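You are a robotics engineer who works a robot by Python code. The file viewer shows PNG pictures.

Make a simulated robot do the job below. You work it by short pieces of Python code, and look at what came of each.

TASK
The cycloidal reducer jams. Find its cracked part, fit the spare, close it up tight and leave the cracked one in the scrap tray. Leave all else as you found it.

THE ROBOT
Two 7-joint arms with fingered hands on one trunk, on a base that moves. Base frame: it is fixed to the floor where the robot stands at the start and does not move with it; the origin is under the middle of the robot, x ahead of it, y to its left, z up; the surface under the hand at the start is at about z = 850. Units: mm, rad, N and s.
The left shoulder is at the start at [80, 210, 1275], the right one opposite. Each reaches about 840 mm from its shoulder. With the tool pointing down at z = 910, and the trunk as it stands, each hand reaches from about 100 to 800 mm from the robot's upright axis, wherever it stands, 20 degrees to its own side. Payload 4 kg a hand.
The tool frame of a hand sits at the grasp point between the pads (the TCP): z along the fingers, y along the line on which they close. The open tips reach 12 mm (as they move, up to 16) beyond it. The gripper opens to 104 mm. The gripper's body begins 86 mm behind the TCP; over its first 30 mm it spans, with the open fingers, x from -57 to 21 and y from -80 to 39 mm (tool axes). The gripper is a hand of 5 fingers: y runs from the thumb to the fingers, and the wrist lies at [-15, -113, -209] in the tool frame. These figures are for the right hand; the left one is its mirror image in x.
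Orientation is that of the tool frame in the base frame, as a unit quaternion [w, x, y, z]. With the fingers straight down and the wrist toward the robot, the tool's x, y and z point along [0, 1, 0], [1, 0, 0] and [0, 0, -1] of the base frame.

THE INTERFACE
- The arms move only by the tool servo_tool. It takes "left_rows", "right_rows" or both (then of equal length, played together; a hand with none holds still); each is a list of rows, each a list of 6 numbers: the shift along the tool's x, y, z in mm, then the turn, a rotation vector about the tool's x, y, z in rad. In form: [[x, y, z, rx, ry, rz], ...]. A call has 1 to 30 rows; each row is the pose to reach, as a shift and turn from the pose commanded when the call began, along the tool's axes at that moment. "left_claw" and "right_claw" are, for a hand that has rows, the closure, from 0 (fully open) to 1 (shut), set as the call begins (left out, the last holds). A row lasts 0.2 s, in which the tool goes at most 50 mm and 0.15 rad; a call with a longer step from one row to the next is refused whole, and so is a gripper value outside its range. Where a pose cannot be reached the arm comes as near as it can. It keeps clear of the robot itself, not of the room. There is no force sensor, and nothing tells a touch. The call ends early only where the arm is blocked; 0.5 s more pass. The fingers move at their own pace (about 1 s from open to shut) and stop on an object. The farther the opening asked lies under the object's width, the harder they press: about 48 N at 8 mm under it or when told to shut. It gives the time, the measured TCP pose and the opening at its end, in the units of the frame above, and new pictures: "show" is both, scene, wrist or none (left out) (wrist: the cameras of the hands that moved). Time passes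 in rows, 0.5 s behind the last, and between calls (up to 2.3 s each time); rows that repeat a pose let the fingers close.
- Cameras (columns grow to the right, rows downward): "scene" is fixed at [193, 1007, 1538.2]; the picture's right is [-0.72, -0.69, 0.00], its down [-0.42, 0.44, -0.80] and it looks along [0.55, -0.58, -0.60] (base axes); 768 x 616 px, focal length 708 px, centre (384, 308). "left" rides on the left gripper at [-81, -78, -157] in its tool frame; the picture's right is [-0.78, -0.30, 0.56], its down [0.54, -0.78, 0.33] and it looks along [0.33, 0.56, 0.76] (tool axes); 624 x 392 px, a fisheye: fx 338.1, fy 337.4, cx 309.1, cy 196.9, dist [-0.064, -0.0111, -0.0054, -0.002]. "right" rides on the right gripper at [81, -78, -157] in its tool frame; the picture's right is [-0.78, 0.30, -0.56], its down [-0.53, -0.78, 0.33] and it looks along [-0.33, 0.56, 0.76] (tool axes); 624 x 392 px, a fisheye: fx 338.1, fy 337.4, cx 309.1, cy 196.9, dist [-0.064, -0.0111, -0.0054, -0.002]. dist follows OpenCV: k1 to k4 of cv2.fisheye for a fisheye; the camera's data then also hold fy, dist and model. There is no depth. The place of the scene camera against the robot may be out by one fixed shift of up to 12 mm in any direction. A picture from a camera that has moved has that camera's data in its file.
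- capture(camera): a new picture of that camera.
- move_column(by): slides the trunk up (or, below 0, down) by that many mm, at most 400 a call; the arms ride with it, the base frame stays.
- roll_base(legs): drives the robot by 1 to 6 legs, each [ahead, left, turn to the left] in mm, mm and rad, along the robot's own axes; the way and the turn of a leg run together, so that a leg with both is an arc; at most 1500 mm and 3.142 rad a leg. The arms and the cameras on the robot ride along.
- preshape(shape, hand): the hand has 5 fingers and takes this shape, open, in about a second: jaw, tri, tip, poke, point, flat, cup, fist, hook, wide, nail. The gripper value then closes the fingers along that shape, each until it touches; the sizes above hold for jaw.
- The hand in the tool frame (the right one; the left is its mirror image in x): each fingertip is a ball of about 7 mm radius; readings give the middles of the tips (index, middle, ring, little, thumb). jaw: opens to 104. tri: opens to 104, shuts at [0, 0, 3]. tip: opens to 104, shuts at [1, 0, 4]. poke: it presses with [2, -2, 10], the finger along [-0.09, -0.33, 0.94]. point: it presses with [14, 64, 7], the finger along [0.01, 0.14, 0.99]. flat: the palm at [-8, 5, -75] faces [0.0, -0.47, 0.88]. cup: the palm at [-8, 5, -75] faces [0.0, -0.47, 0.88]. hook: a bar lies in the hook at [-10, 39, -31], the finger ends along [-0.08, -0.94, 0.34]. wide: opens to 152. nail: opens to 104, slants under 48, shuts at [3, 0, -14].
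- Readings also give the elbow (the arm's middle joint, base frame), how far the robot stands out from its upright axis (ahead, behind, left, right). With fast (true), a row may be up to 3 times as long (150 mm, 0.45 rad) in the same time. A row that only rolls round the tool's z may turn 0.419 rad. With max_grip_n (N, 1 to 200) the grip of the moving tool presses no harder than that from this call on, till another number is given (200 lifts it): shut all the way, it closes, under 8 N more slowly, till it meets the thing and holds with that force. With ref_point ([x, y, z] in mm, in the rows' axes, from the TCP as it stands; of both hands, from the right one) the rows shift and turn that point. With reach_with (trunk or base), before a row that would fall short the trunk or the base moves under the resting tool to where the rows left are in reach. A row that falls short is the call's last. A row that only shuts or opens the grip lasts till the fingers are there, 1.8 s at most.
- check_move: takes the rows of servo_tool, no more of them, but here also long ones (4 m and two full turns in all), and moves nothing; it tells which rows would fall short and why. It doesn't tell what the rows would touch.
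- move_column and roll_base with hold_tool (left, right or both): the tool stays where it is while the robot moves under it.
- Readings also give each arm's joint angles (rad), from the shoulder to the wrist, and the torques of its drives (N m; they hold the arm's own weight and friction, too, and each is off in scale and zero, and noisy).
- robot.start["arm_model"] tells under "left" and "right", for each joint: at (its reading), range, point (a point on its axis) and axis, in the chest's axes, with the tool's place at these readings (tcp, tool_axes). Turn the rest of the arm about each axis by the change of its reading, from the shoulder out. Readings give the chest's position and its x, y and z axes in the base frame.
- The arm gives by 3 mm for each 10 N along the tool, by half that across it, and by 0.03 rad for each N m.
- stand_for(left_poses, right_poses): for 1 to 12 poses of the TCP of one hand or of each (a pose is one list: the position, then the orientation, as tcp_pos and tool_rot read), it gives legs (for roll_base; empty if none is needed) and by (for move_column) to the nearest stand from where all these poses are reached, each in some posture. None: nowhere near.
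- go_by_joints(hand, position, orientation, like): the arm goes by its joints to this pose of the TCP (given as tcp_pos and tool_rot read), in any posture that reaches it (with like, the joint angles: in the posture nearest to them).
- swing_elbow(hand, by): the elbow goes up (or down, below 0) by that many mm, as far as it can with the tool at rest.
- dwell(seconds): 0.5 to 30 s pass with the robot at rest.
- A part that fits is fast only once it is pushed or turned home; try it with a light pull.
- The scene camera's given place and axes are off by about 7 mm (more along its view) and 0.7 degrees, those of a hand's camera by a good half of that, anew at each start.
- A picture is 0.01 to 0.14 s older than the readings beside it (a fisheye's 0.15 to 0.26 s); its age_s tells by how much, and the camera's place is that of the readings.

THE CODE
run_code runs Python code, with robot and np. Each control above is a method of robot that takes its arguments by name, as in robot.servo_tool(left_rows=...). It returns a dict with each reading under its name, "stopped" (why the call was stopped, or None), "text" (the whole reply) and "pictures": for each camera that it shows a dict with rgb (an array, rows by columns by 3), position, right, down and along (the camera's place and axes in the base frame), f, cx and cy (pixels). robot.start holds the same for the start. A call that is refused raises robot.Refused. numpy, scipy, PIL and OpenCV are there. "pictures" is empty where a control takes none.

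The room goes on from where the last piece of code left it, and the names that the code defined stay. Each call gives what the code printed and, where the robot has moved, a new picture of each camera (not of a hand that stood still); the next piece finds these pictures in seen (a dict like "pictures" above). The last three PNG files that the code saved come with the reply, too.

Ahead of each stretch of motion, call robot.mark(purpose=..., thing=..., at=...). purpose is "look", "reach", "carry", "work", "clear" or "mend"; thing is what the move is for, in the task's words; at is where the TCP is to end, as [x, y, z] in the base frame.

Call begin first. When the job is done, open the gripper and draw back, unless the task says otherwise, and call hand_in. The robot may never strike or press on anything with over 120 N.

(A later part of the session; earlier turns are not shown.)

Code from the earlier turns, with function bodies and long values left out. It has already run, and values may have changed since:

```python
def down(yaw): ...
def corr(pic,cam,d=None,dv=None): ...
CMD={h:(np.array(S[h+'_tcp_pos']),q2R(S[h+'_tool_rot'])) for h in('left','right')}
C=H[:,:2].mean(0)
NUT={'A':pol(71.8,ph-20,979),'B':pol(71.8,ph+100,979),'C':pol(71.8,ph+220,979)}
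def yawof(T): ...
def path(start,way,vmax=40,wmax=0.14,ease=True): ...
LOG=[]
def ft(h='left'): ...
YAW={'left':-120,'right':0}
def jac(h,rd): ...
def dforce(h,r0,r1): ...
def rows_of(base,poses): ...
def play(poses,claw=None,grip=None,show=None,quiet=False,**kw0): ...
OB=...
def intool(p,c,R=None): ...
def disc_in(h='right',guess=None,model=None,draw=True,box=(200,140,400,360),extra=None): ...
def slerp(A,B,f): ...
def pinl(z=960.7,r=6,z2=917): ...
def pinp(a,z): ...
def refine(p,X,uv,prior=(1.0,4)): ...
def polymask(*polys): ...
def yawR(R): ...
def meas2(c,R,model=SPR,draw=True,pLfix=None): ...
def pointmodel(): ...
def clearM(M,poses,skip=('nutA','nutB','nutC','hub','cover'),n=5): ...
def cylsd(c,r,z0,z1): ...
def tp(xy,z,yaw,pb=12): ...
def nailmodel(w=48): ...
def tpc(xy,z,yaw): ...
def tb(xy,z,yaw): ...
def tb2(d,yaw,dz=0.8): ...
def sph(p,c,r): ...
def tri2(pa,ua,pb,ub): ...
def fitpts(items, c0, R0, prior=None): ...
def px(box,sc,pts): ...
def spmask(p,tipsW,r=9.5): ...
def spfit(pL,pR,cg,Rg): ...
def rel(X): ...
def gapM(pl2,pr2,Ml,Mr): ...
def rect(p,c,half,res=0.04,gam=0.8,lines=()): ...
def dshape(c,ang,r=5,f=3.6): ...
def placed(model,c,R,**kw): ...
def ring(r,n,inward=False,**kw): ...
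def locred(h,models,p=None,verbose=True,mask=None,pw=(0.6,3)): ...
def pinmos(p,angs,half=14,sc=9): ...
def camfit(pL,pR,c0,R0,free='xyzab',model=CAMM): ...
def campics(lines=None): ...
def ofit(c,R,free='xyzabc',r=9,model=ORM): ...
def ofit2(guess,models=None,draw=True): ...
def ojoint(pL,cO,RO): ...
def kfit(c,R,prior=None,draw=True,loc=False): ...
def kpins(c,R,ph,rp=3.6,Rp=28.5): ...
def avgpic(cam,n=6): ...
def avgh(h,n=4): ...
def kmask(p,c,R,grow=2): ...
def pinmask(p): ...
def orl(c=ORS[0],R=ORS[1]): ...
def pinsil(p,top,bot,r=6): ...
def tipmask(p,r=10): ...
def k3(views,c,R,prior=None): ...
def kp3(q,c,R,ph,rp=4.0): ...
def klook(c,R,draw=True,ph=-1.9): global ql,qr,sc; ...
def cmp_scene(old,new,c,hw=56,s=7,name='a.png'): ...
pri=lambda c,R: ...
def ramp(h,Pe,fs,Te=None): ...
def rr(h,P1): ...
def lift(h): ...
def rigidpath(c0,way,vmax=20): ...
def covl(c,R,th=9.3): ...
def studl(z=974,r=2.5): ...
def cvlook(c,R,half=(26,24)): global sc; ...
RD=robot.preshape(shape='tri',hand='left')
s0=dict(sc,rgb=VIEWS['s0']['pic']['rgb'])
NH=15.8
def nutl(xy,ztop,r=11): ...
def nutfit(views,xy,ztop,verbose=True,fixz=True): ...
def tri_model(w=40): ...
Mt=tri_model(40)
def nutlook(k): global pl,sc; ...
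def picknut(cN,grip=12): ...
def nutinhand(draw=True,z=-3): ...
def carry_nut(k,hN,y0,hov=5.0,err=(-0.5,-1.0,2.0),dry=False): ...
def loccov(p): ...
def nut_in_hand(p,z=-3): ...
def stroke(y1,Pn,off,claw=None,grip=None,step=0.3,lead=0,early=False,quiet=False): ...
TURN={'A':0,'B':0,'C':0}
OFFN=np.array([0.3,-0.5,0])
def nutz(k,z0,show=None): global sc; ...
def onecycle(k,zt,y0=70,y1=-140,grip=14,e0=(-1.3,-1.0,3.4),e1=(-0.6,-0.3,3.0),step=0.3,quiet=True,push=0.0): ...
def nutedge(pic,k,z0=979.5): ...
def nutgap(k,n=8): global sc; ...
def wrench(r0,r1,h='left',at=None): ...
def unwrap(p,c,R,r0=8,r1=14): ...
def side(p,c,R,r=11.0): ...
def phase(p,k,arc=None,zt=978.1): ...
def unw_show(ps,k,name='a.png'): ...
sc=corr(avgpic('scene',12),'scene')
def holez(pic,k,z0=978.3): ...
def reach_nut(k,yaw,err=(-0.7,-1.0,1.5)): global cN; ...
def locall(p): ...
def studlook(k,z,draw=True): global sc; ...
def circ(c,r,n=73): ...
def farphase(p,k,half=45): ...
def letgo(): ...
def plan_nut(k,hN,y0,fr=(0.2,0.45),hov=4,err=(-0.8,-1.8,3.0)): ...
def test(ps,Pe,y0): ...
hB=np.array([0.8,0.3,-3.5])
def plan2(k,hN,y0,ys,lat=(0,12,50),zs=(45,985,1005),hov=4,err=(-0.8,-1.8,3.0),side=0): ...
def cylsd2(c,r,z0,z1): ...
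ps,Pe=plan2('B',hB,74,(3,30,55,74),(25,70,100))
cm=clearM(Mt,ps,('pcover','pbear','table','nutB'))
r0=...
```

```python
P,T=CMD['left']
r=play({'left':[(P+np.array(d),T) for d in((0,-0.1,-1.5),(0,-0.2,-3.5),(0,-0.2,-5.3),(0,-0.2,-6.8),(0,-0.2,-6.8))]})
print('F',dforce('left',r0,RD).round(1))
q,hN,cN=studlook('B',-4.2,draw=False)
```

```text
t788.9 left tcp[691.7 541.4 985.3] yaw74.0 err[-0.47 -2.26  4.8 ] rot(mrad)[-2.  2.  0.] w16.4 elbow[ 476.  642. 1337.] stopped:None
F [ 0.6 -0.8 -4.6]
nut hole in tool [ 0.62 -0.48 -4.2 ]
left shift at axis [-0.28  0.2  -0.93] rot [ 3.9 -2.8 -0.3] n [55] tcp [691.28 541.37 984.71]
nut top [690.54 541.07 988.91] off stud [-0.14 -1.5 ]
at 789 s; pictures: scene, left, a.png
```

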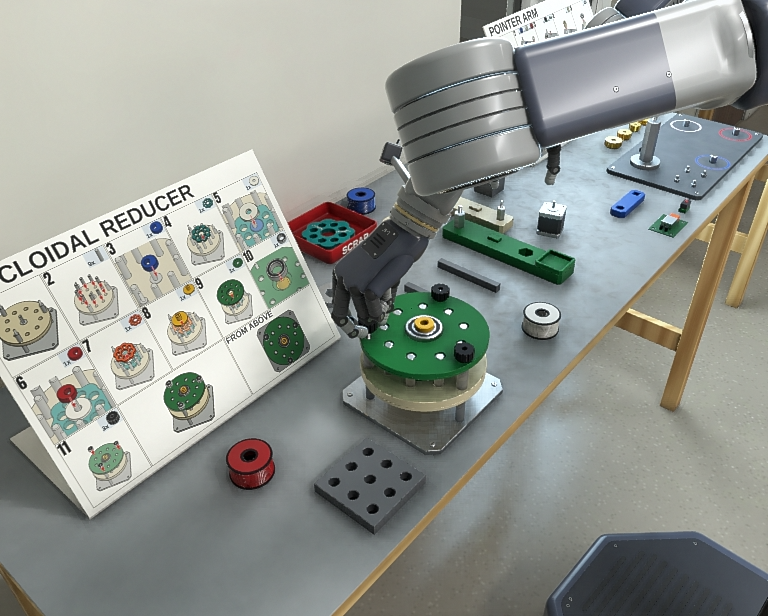

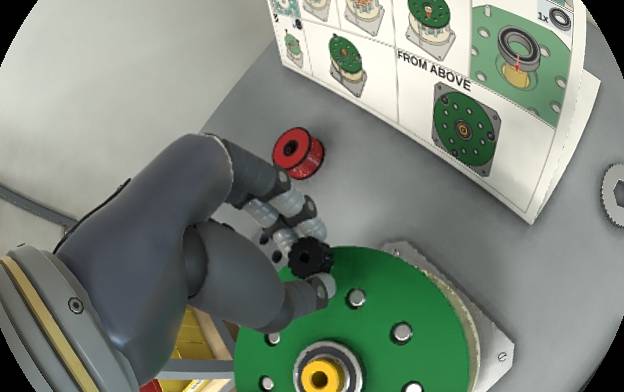

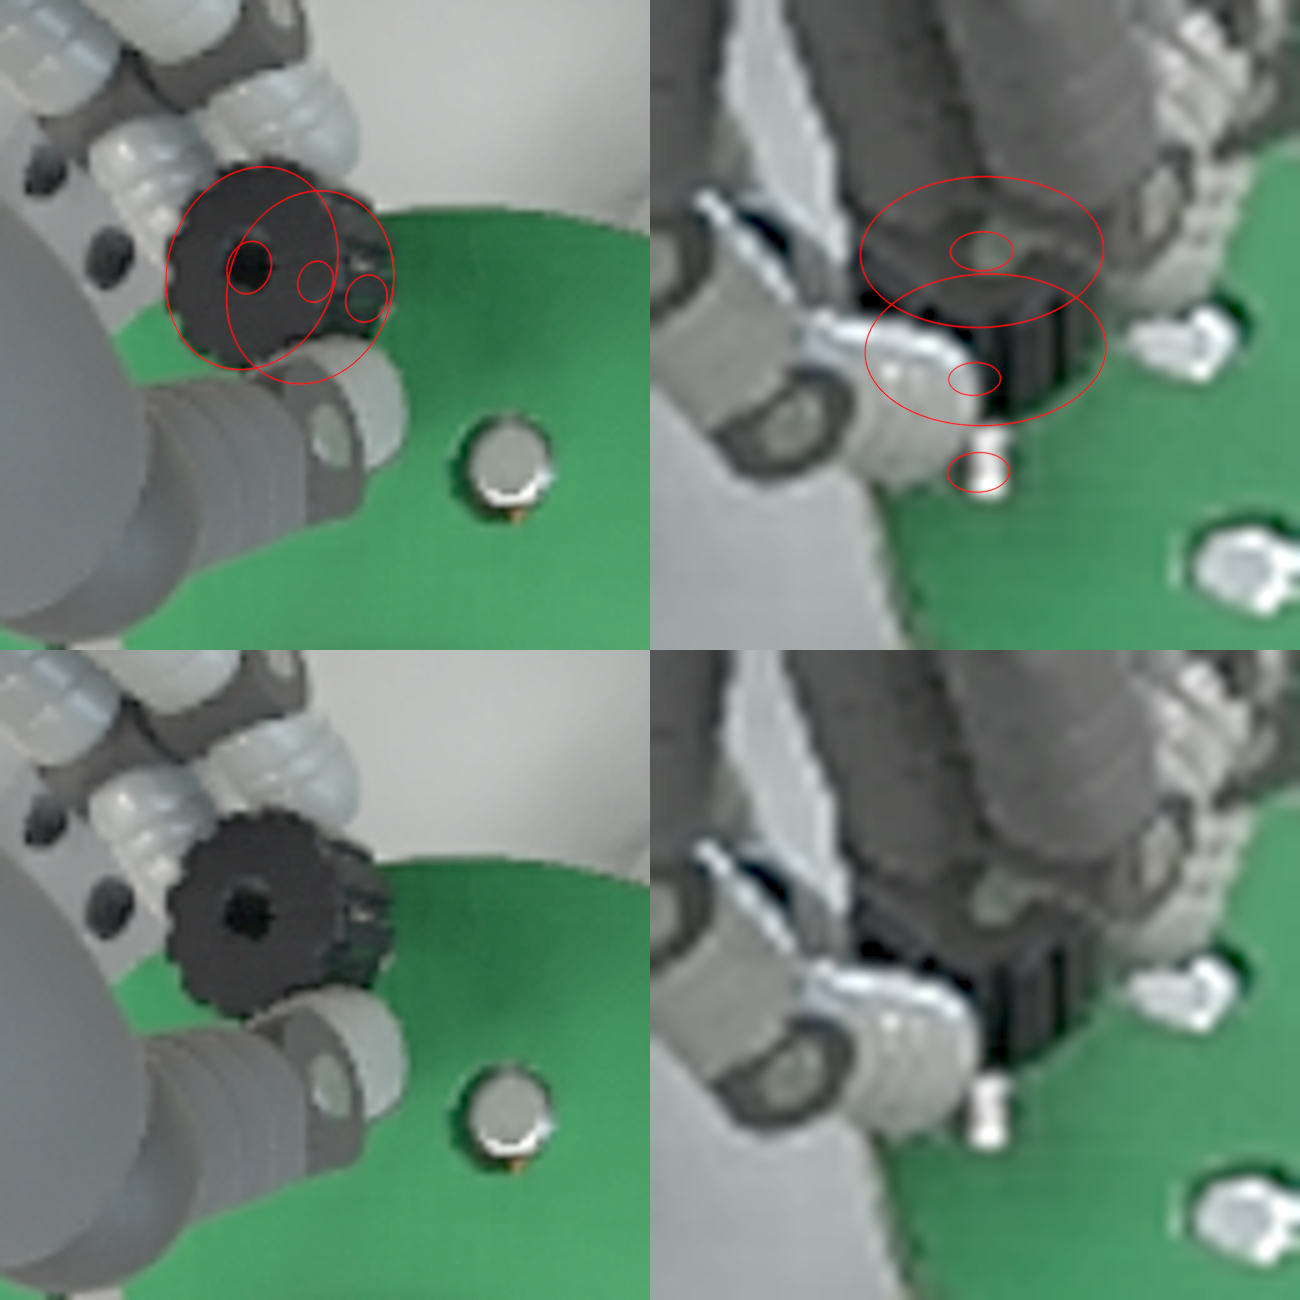

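```python
P,T=CMD['left']
r=play({'left':[(P+np.array(d),T) for d in((0,0.3,1.3),(-0.1,0.9,1.5),(-0.1,1.0,0.5),(-0.1,1.0,-0.7),(-0.1,1.0,-0.7))]})
print('F',dforce('left',r0,RD).round(1))
q,hN,cN=studlook('B',-4.2,draw=False)
```

```text
t790.0 left tcp[692.4 542.3 981.9] yaw73.9 err[ 0.33 -2.36  2.1 ] rot(mrad)[-2.  2. -2.] w16.3 elbow[ 477.  643. 1337.] stopped:None
F [ 0.8 -0.8  0. ]
nut hole in tool [ 0.28 -0.67 -4.2 ]
left shift at axis [-0.35 -0.24  0.1 ] rot [ 3.6 -0.5  1.3] n [52] tcp [691.95 541.92 982.23]
nut top [691.51 541.35 986.43] off stud [ 0.83 -1.22]
at 790 s; pictures: scene, left, a.png
```

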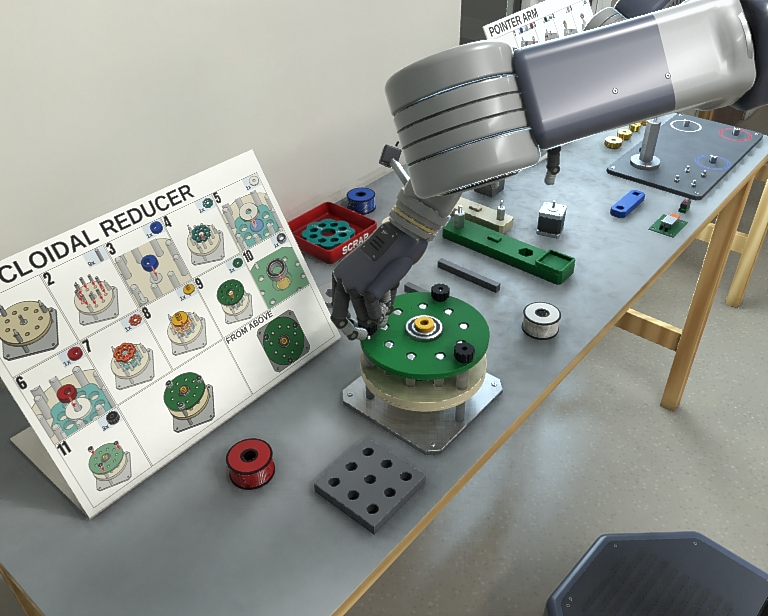

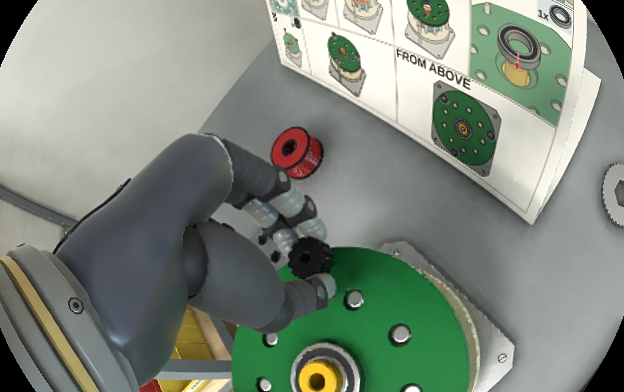

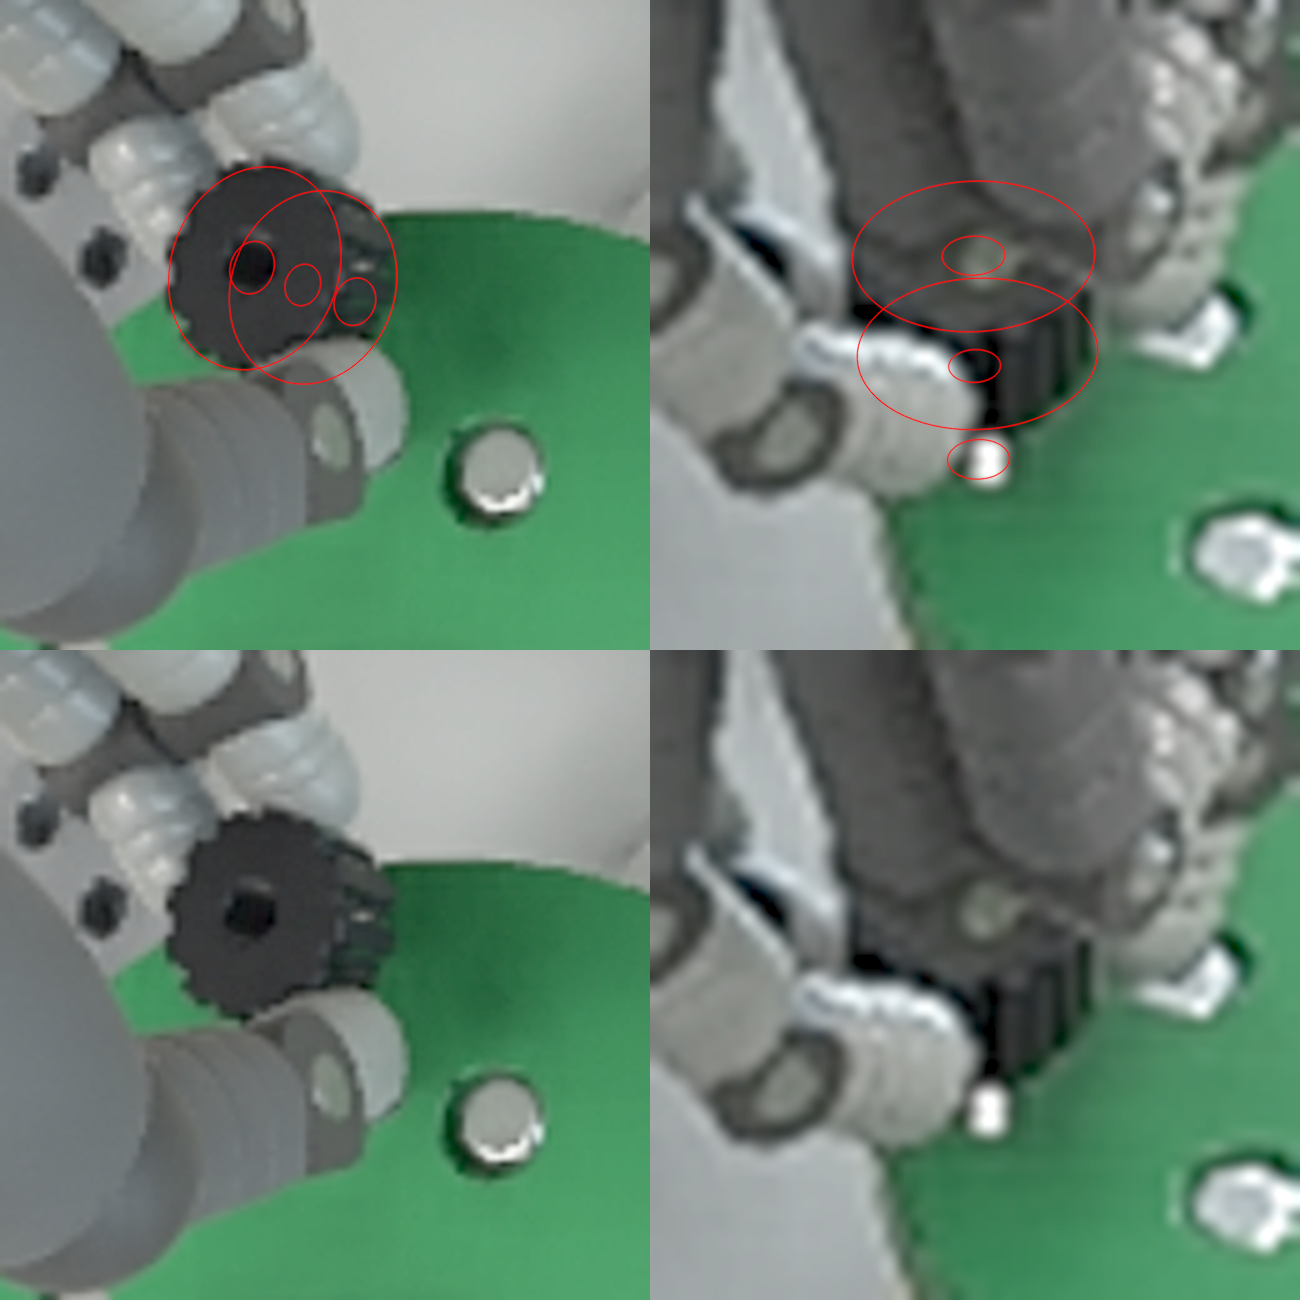

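```python
P,T=CMD['left']; r0=dict(RD)
r=play({'left':[(P+np.array(d),T) for d in((-0.1,0.2,-1.5),(-0.3,0.4,-3.1),(-0.3,0.4,-4.4),(-0.3,0.4,-5.2))]})
print('F',dforce('left',r0,RD).round(1))
q,hN,cN=studlook('B',-3.8,draw=False)
if np.linalg.norm(cN[:2]-NUT['B'][:2])<1.5 and cN[2]<983.8:
    robot.mark(purpose='work',thing='nut',at=[690.7,542.6,976])
    r=stroke(-136,np.r_[NUT['B'][:2]+[1.0,0.8],975.5],(0.5,-0.3,0),step=0.28); TURN['B']+=210/360
    q,hN,cN=studlook('B',-3.8,draw=False); z=nutz('B',982)
```

```text
t790.9 left tcp[691.2 543.4 978.4] yaw73.9 err[-0.57 -1.66  3.8 ] rot(mrad)[-2.  0. -2.] w16.4 elbow[ 478.  642. 1337.] stopped:None
F [-1.2 -0.6 -1.7]
nut hole in tool [ 0.34 -0.15 -3.8 ]
left shift at axis [ 0.46 -0.64 -0.58] rot [ 2.8 -0.8  0.8] n [52] tcp [691.58 542.65 978.02]
nut top [691.21 542.6  981.82] off stud [0.53 0.03]
t794.2 left tcp[691.1 541.9 978.4] yaw-136.4 err[-0.02 -1.62  2.9 ] rot(mrad)[ 2.  4. -7.] w15.7 elbow[ 523.  611. 1349.] stopped:None
[[-9.1, 14.8, 4.3], [8.8, 11.8, 2.9], [25.8, -4.5, -65.6], [36.8, -5.3, -69.7], [-1.1, -18.4, 2.7]] q [0.826, 1.426, -2.183, 0.817, -0.836, 1.553, 0.586] tau [0.46, 20.51, 1.17, -0.54, 0.18, 1.45, 0.15]
nut hole in tool [ 0.22  0.43 -3.8 ]
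left shift at axis [ 2.81 -0.89 -0.43] rot [ 0.3  7.1 34.3] n [141] tcp [692.26 542.44 977.69]
nut top [692.15 541.97 981.49] off stud [ 1.47 -0.6 ]
B turns 0.58 top z 982.48 miss px 0.30
at 794 s; pictures: scene, left, a.png
```

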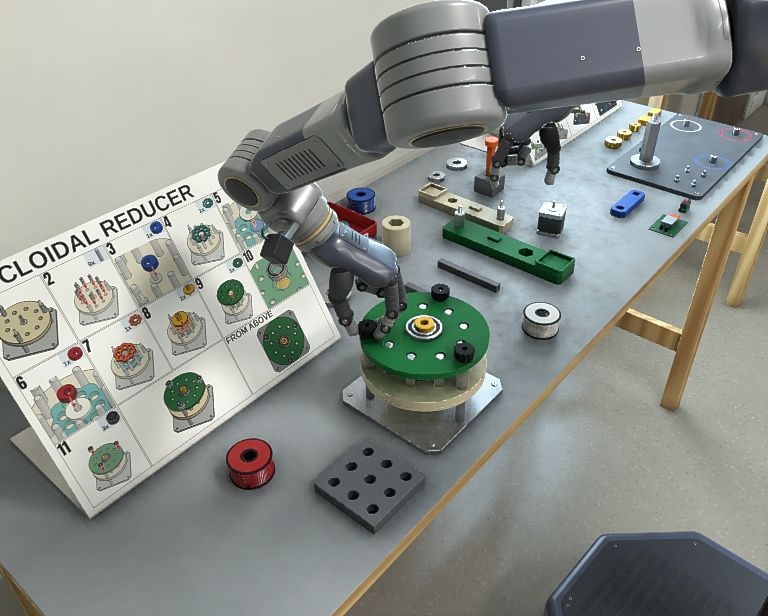

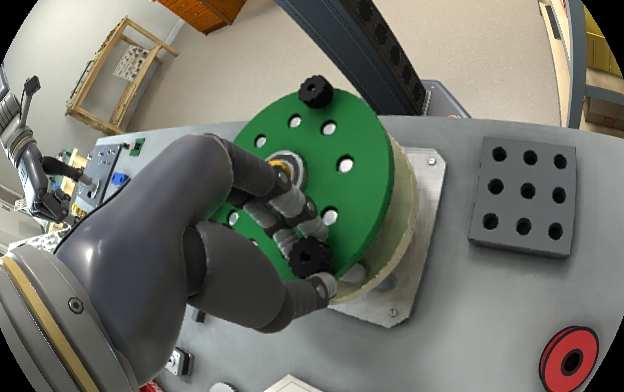

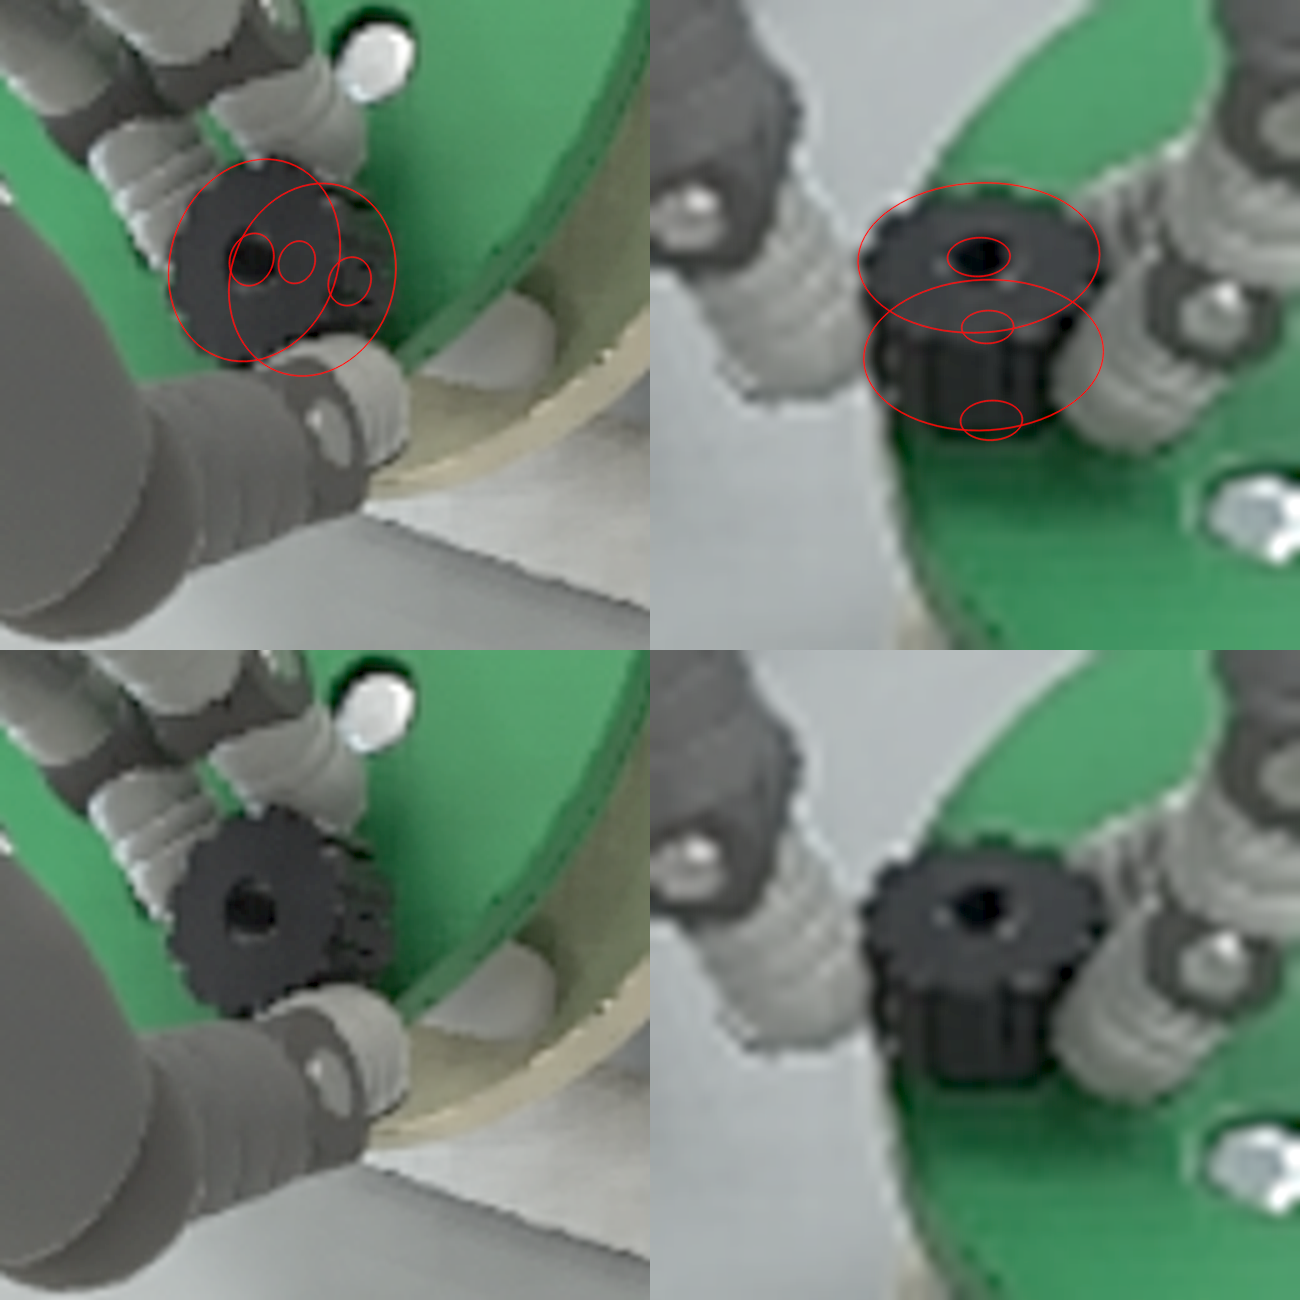

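```python
EB=dict(y0=74,y1=-136,e0=(-0.3,-1.8,2.6),e1=(-0.2,-1.2,2.4))
zt=982.0
for i in range(6):
    r=onecycle('B',max(zt,979.0),push=0.4 if i==0 else 0,**EB); zt-=0.56
    z1=nutz('B',z-0.55); g=nutgap('B',4); tips=np.array(r['left_fingertips'])
    ok=(0.2<z-z1<0.95 or i>=3) and abs(tips[4,0])<3.5 and r['left_width']>11; z=z1
    if not ok: print('stop to look'); break
cmp_scene(s0,sc,np.r_[NUT['B'][:2],972],hw=22,s=13,name='a.png')
```

```text
t 801.7 open at [691.4 543.6 979.3] end [691.3 542.4 978.8] yaw -136.3 w 15.7 tips [[-9.0, 14.6, 4.5], [8.4, 13.7, 4.3], [-0.3, -16.7, 2.1]] tau [0.87, 1.2, 0.16] q6 1.557
B turns 1.17 top z 981.72 miss px 0.06
B turns 1.17 over old height [2.75 3.3  2.64] mean 2.90
t 808.9 open at [690.7 541.9 979.2] end [690.9 543.2 978.2] yaw -136.1 w 16.4 tips [[-9.2, 13.1, 3.6], [9.1, 14.8, 4.7], [0.1, -17.1, 2.5]] tau [1.3, 0.62, 0.02] q6 1.56
B turns 1.75 top z 981.48 miss px 0.28
B turns 1.75 over old height [2.45 2.52 2.21] mean 2.39
t 816.1 open at [690.8 541.9 978.5] end [690.7 544.7 976.8] yaw -136.1 w 16.0 tips [[-8.4, 13.0, 2.9], [9.1, 14.7, 4.1], [-1.6, -17.1, 3.9]] tau [1.48, 1.06, -0.08] q6 1.559
B turns 2.33 top z 980.94 miss px 0.13
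B turns 2.33 over old height [2.4  2.02 1.71] mean 2.05
t 823.7 open at [690.6 542.3 979. ] end [689.7 542.9 977.6] yaw -135.9 w 17.9 tips [[-9.1, 13.1, 3.1], [8.6, 12.8, 4.0], [-0.5, -19.1, 3.1]] tau [1.26, 1.25, 0.15] q6 1.553
B turns 2.92 top z 980.16 miss px 0.19
B turns 2.92 over old height [1.66 1.15 1.41] mean 1.41
t 832.0 open at [691.3 543.3 976.5] end [689.6 543.  975.8] yaw -136.2 w 15.4 tips [[-8.3, 11.0, 4.0], [9.1, 14.0, 3.7], [0.2, -17.4, 3.0]] tau [1.21, 1.12, 0.14] q6 1.557
B turns 3.50 top z 979.86 miss px 0.07
B turns 3.50 over old height [0.92 0.7  0.9 ] mean 0.84
t 839.7 open at [691.6 542.9 975.3] end [690.4 543.4 975.9] yaw -136.3 w 14.7 tips [[-9.4, 10.7, 3.2], [8.9, 12.4, 2.8], [-1.3, -14.0, 1.7]] tau [1.15, 0.94, 0.1] q6 1.557
B turns 4.08 top z 979.46 miss px 0.22
B turns 4.08 over old height [ 0.7  -0.34  0.5 ] mean 0.29
at 840 s; pictures: scene, a.png
```

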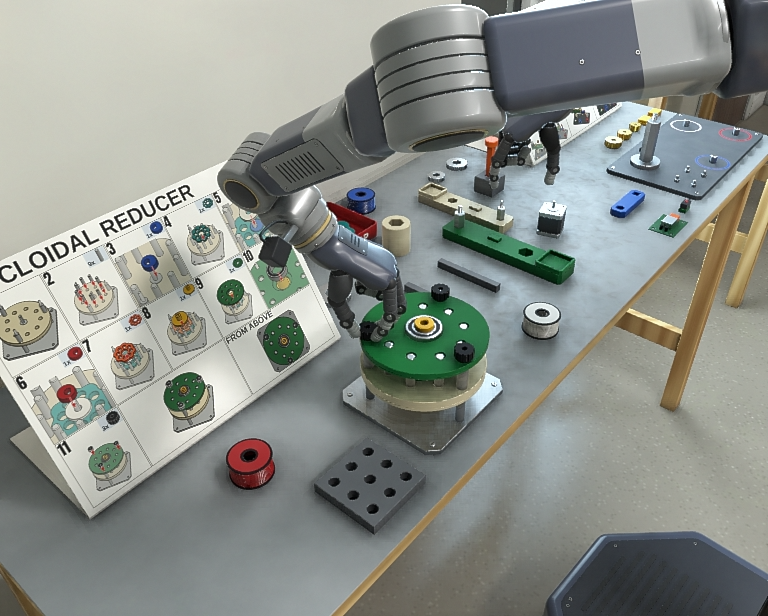

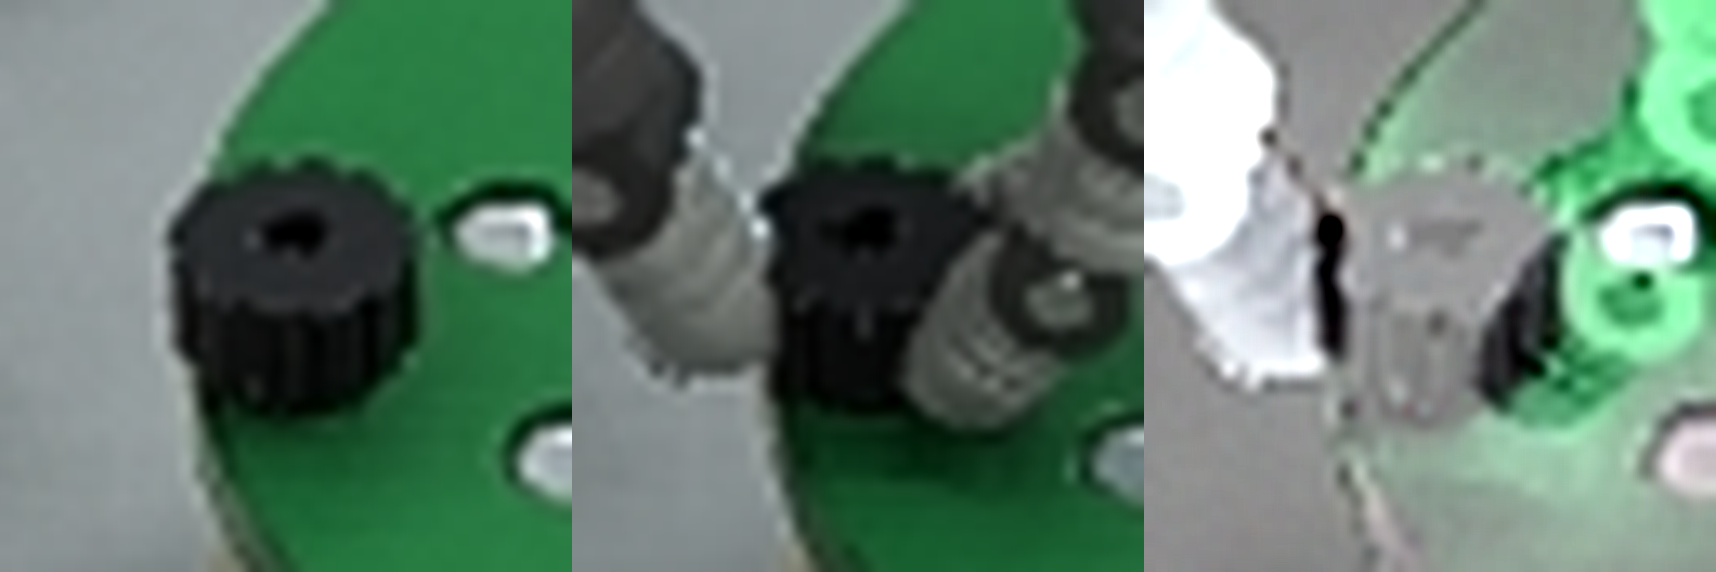

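```python
r=onecycle('B',978.7,**EB); g=nutgap('B',12); scb=sc
print(holez(sc,'B'),holez(s0,'B'),farphase(sc,'B'),phase(sc,'B'),'start',farphase(s0,'B'))
cmp_scene(s0,sc,np.r_[NUT['B'][:2],972],hw=22,s=13,name='a.png')
```

```text
t 847.1 open at [691.  540.8 975.1] end [691.1 542.1 975.1] yaw -136.2 w 11.8 tips [[-9.3, 9.4, 3.0], [9.1, 10.1, 2.9], [-2.9, -13.9, 2.4]] tau [1.37, 0.77, 0.04] q6 1.564
B turns 4.67 over old height [0.61 0.44 0.02] mean 0.36
[367.41 326.24] [367.32 326.41] (2.2, 2.18) (np.float64(7.1), np.float64(1.59)) start (20.6, 2.65)
at 847 s; pictures: scene, a.png
```

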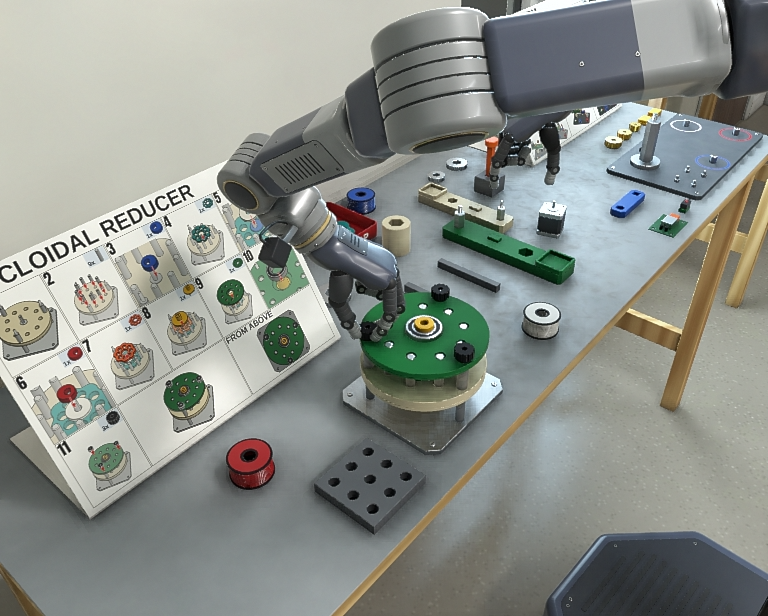

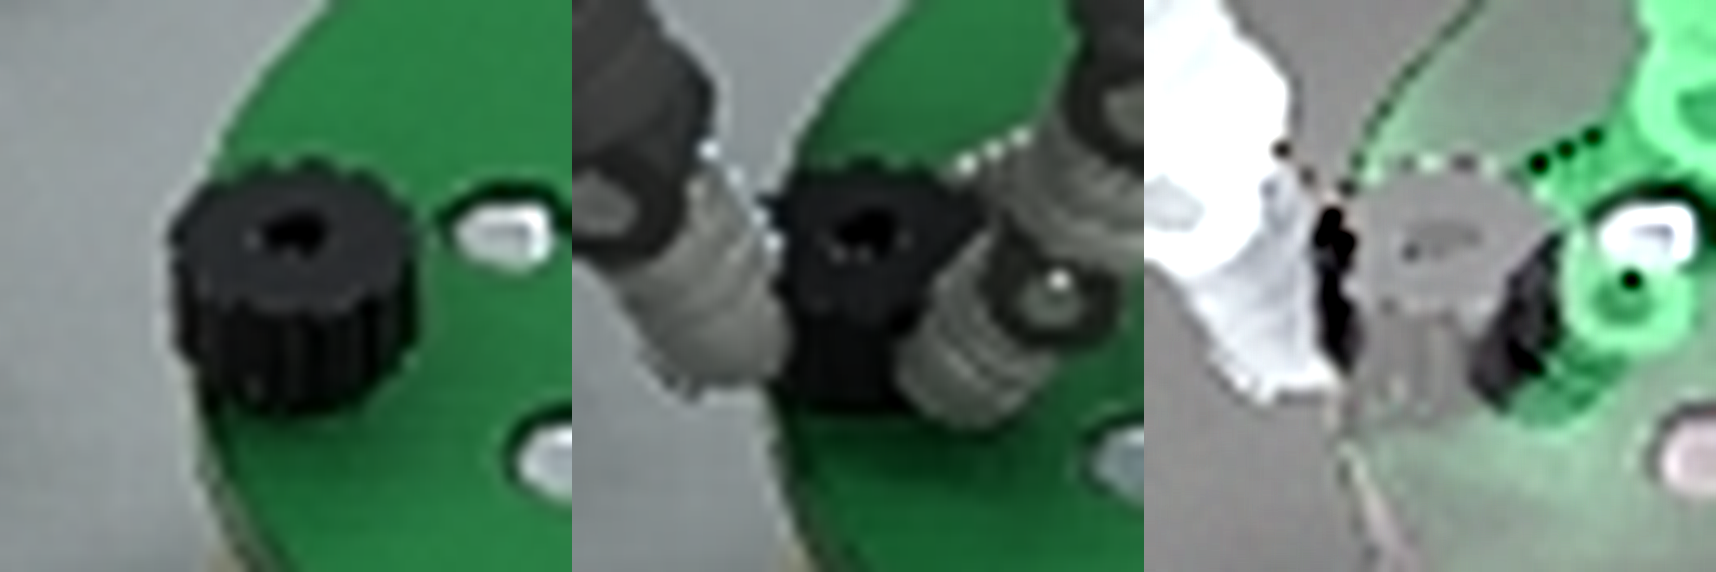

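```python
stroke(-58,np.r_[NUT['B'][:2],975.3]-(-0.4,-1.2,2.6),OFFN,claw=0.63,step=0.3,lead=3); rA=dict(RD)
scA=corr(avgpic('scene',12),'scene'); qA=locall(avgh('left',8))
r=stroke(-133,np.r_[NUT['B'][:2],975.2]-(-0.2,-1.2,2.2),OFFN,claw=1.0,grip=25,step=0.16,lead=4)
sc1=corr(avgpic('scene',12),'scene'); print('before',farphase(scb,'B'),'after',farphase(sc1,'B'),holez(sc1,'B')); nutgap('B',12)
unw_show([scb,sc1,qA],'B'); cmp_scene(scb,sc1,np.r_[NUT['B'][:2],972],hw=22,s=13,name='b.png')
ends=[r for h,c,r in LOG[-18:] if abs(yawof(c[1])+136)<1]
ref=np.mean([r['left_joint torques'] for r in ends[:-2]],0)
for r in ends+[RD]:
    J=jac('left',r); w=1/np.array([.4,.45,.3,.3,.1,.1,.08]); d=np.array(r['left_joint torques'])-ref; rv=(np.r_[NUT['B'][:2],972]-r['left_tcp_pos'])/1000
    A=J.T[:,[0,1,2,5]]; f4=np.linalg.lstsq(A*w[:,None],d*w,rcond=None)[0]; print(r['t'],f4.round(2),'tz %.2f'%(f4[3]-np.cross(rv,f4[:3])[2]))
```

```text
t849.4 left tcp[693.1 541.9 975.6] yaw-58.0 err[ 2.01 -1.28  2.9 ] rot(mrad)[0. 0. 1.] w40.0 elbow[ 399.  674. 1363.] stopped:None
[[-9.5, 26.5, 4.0], [9.3, 25.8, 2.6], [25.8, -6.7, -54.8], [35.8, -8.6, -62.1], [-0.3, -26.5, 3.1]] q [1.292, 1.475, -2.199, 1.319, -0.665, 0.733, 1.574] tau [0.27, 19.16, 2.96, 1.04, 0.9, -0.03, 0.11]
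left shift at axis [-1.65  0.01 -0.14] rot [ 5.7 10.8 -0.5] n [128] tcp [691.97 541.63 975.3 ]
t852.8 left tcp[691.1 542.2 974.3] yaw-132.9 err[ 0.78 -1.41  1.3 ] rot(mrad)[0. 6. 1.] w13.1 elbow[ 521.  616. 1342.] stopped:None
[[-8.9, 12.2, 3.7], [9.1, 11.0, 2.8], [25.0, -3.5, -65.8], [35.9, -5.3, -69.8], [-5.2, -13.0, 1.7]] q [0.845, 1.403, -2.149, 0.808, -0.855, 1.55, 0.63] tau [-1.01, 20.9, 2.44, -0.32, 1.08, 0.55, -0.2]
before (2.2, 2.18) after (21.0, 1.93) [367.16 326.18]
B turns 4.67 over old height [ 0.6   0.74 -0.1 ] mean 0.42
794.2 [-2.18  2.56 -1.41 -0.09] tz -0.09
801.7 [-1.24  0.07 -2.03  0.05] tz 0.05
808.9 [ 1.76 -0.71 -1.35  0.06] tz 0.06
816.1 [ 0.24 -2.24 -1.   -0.12] tz -0.13
823.7 [0.85 0.34 3.93 0.05] tz 0.05
832.0 [0.58 0.   1.88 0.06] tz 0.06
839.7 [ 0.34 -0.55 -0.8   0.02] tz 0.02
847.1 [ 2.2  -0.24  1.4   0.05] tz 0.05
852.8 [ 2.21 -0.4  -1.93 -0.19] tz -0.19
at 853 s; pictures: scene, left, a.png, b.png
```

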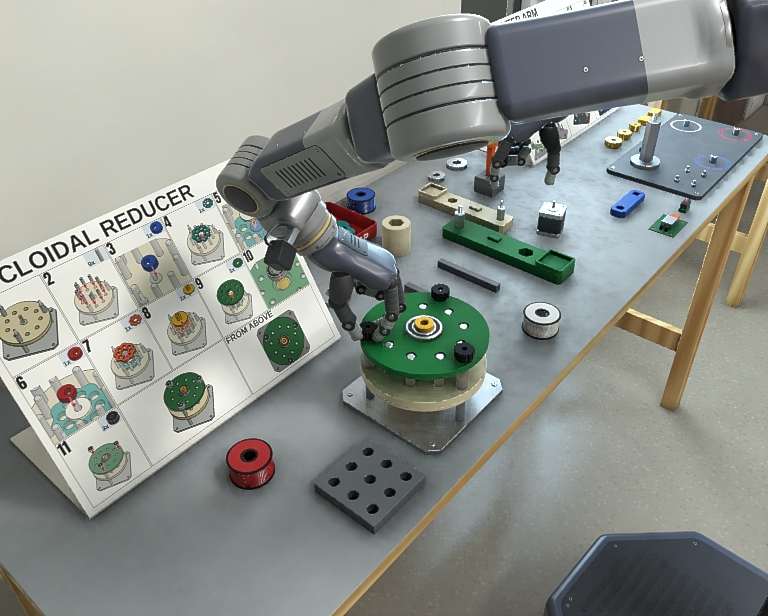

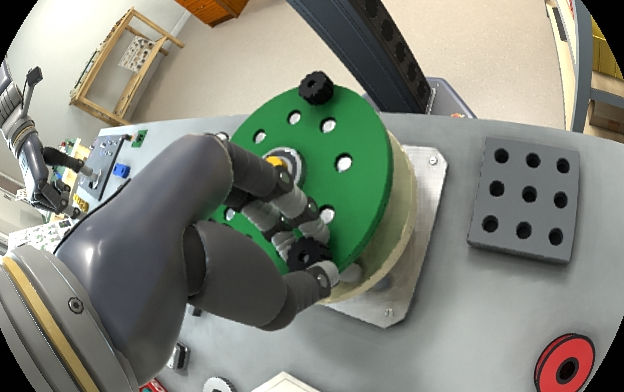

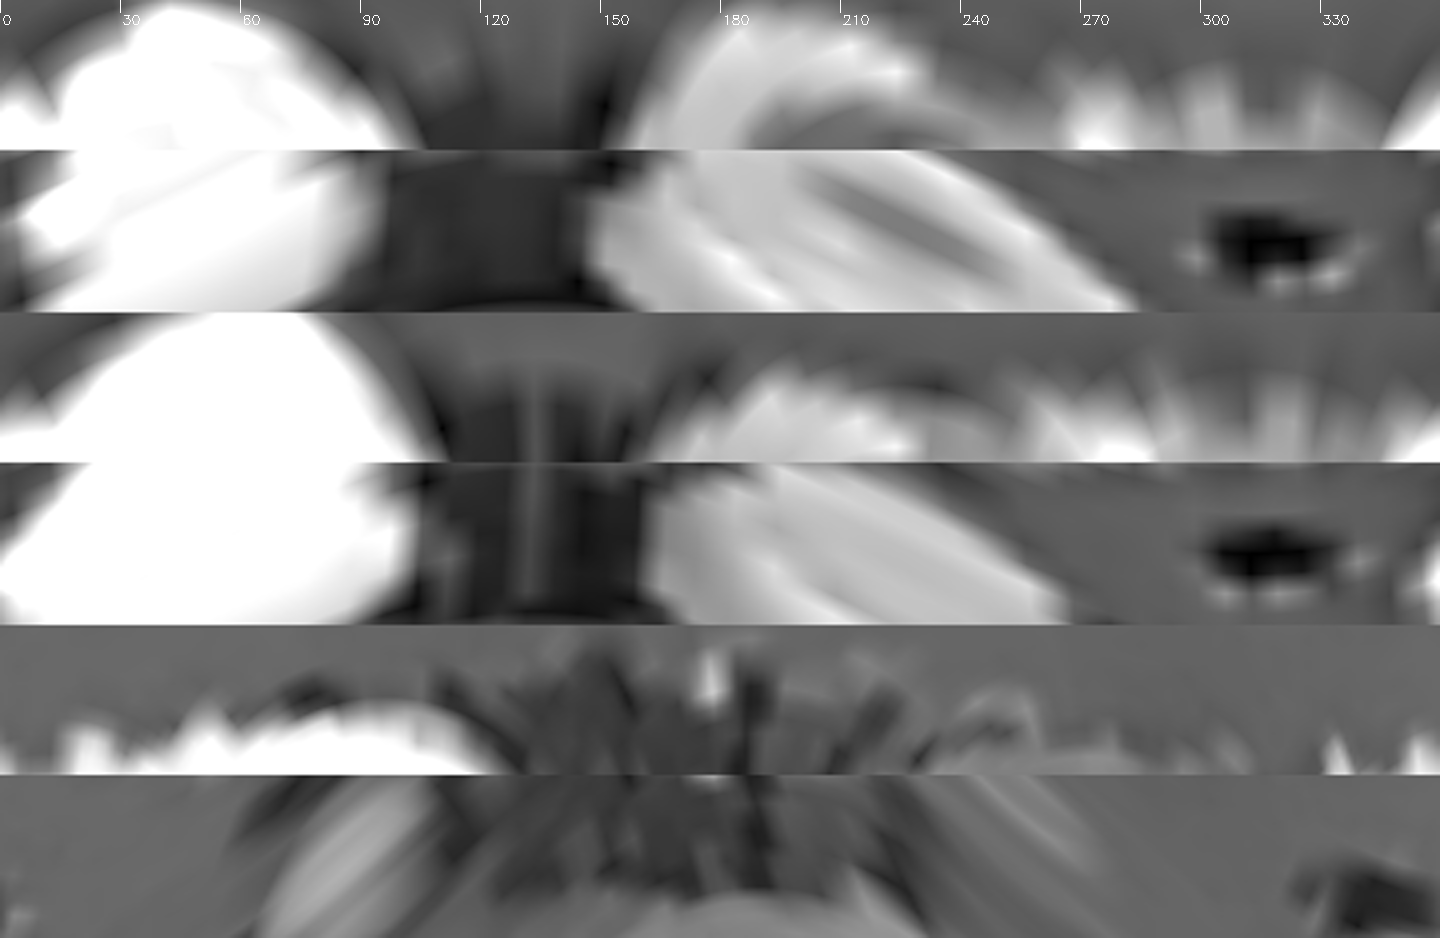

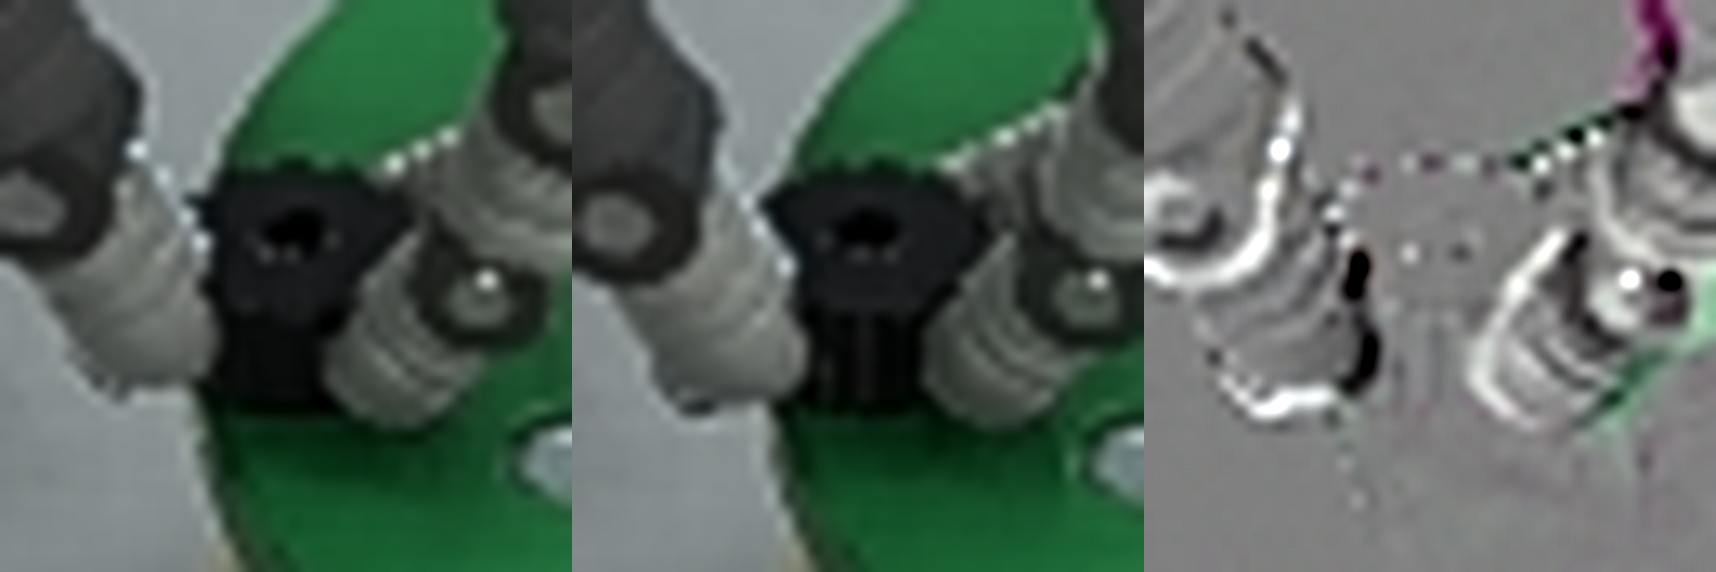

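```python
stroke(-58,np.r_[NUT['B'][:2],975.3]-(0.4,-1.2,2.6),OFFN,claw=0.63,step=0.3,lead=3); rA=dict(RD)
qB=locall(avgh('left',8))
r=stroke(-133,np.r_[NUT['B'][:2],975.2]-(0.3,-1.2,2.0),OFFN,claw=1.0,grip=25,step=0.16,lead=4)
sc2=corr(avgpic('scene',12),'scene'); print('before',farphase(sc1,'B'),'after',farphase(sc2,'B'),holez(sc2,'B')); nutgap('B',12)
unw_show([sc1,sc2,qA,qB],'B'); cmp_scene(sc1,sc2,np.r_[NUT['B'][:2],972],hw=22,s=13,name='b.png')
for r in [RD]:
    J=jac('left',r); w=1/np.array([.4,.45,.3,.3,.1,.1,.08]); d=np.array(r['left_joint torques'])-ref; rv=(np.r_[NUT['B'][:2],972]-r['left_tcp_pos'])/1000
    A=J.T[:,[0,1,2,5]]; f4=np.linalg.lstsq(A*w[:,None],d*w,rcond=None)[0]; print(r['t'],f4.round(2),'tz %.2f'%(f4[3]-np.cross(rv,f4[:3])[2]))
```

```text
t855.6 left tcp[688.6 540.4 975.8] yaw-58.1 err[-1.69 -2.78  3.1 ] rot(mrad)[-3.  3. -2.] w40.1 elbow[ 400.  673. 1366.] stopped:None
[[-8.3, 26.8, 2.8], [8.8, 25.3, 3.8], [24.8, -7.4, -56.0], [36.5, -8.0, -62.7], [0.2, -28.0, 3.0]] q [1.293, 1.484, -2.208, 1.332, -0.654, 0.728, 1.574] tau [0.06, 19.05, 3.18, 0.75, 0.74, 0.02, 0.08]
left shift at axis [1.68 0.13 0.13] rot [5.4 8.8 1.1] n [129] tcp [690.62 540.33 975.87]
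t858.9 left tcp[686.  544.2 975.4] yaw-132.7 err[-3.82  0.59  2.2 ] rot(mrad)[2. 6. 6.] w12.9 elbow[ 518.  617. 1343.] stopped:None
[[-8.4, 6.6, 1.7], [8.6, 13.3, 2.8], [25.4, -4.4, -65.7], [37.1, -5.3, -70.9], [-4.5, -14.8, 1.6]] q [0.853, 1.408, -2.155, 0.822, -0.852, 1.545, 0.635] tau [-2.71, 21.74, 3.77, 0.22, 2.21, 0.22, -0.46]
before (21.0, 1.93) after (5.4, 2.14) [367.07 326.23]
B turns 4.67 over old height [ 0.6  -0.31 -0.06] mean 0.08
858.9 [ 5.26 -3.91  0.29 -0.27] tz -0.26
at 859 s; pictures: scene, left, a.png, b.png
```

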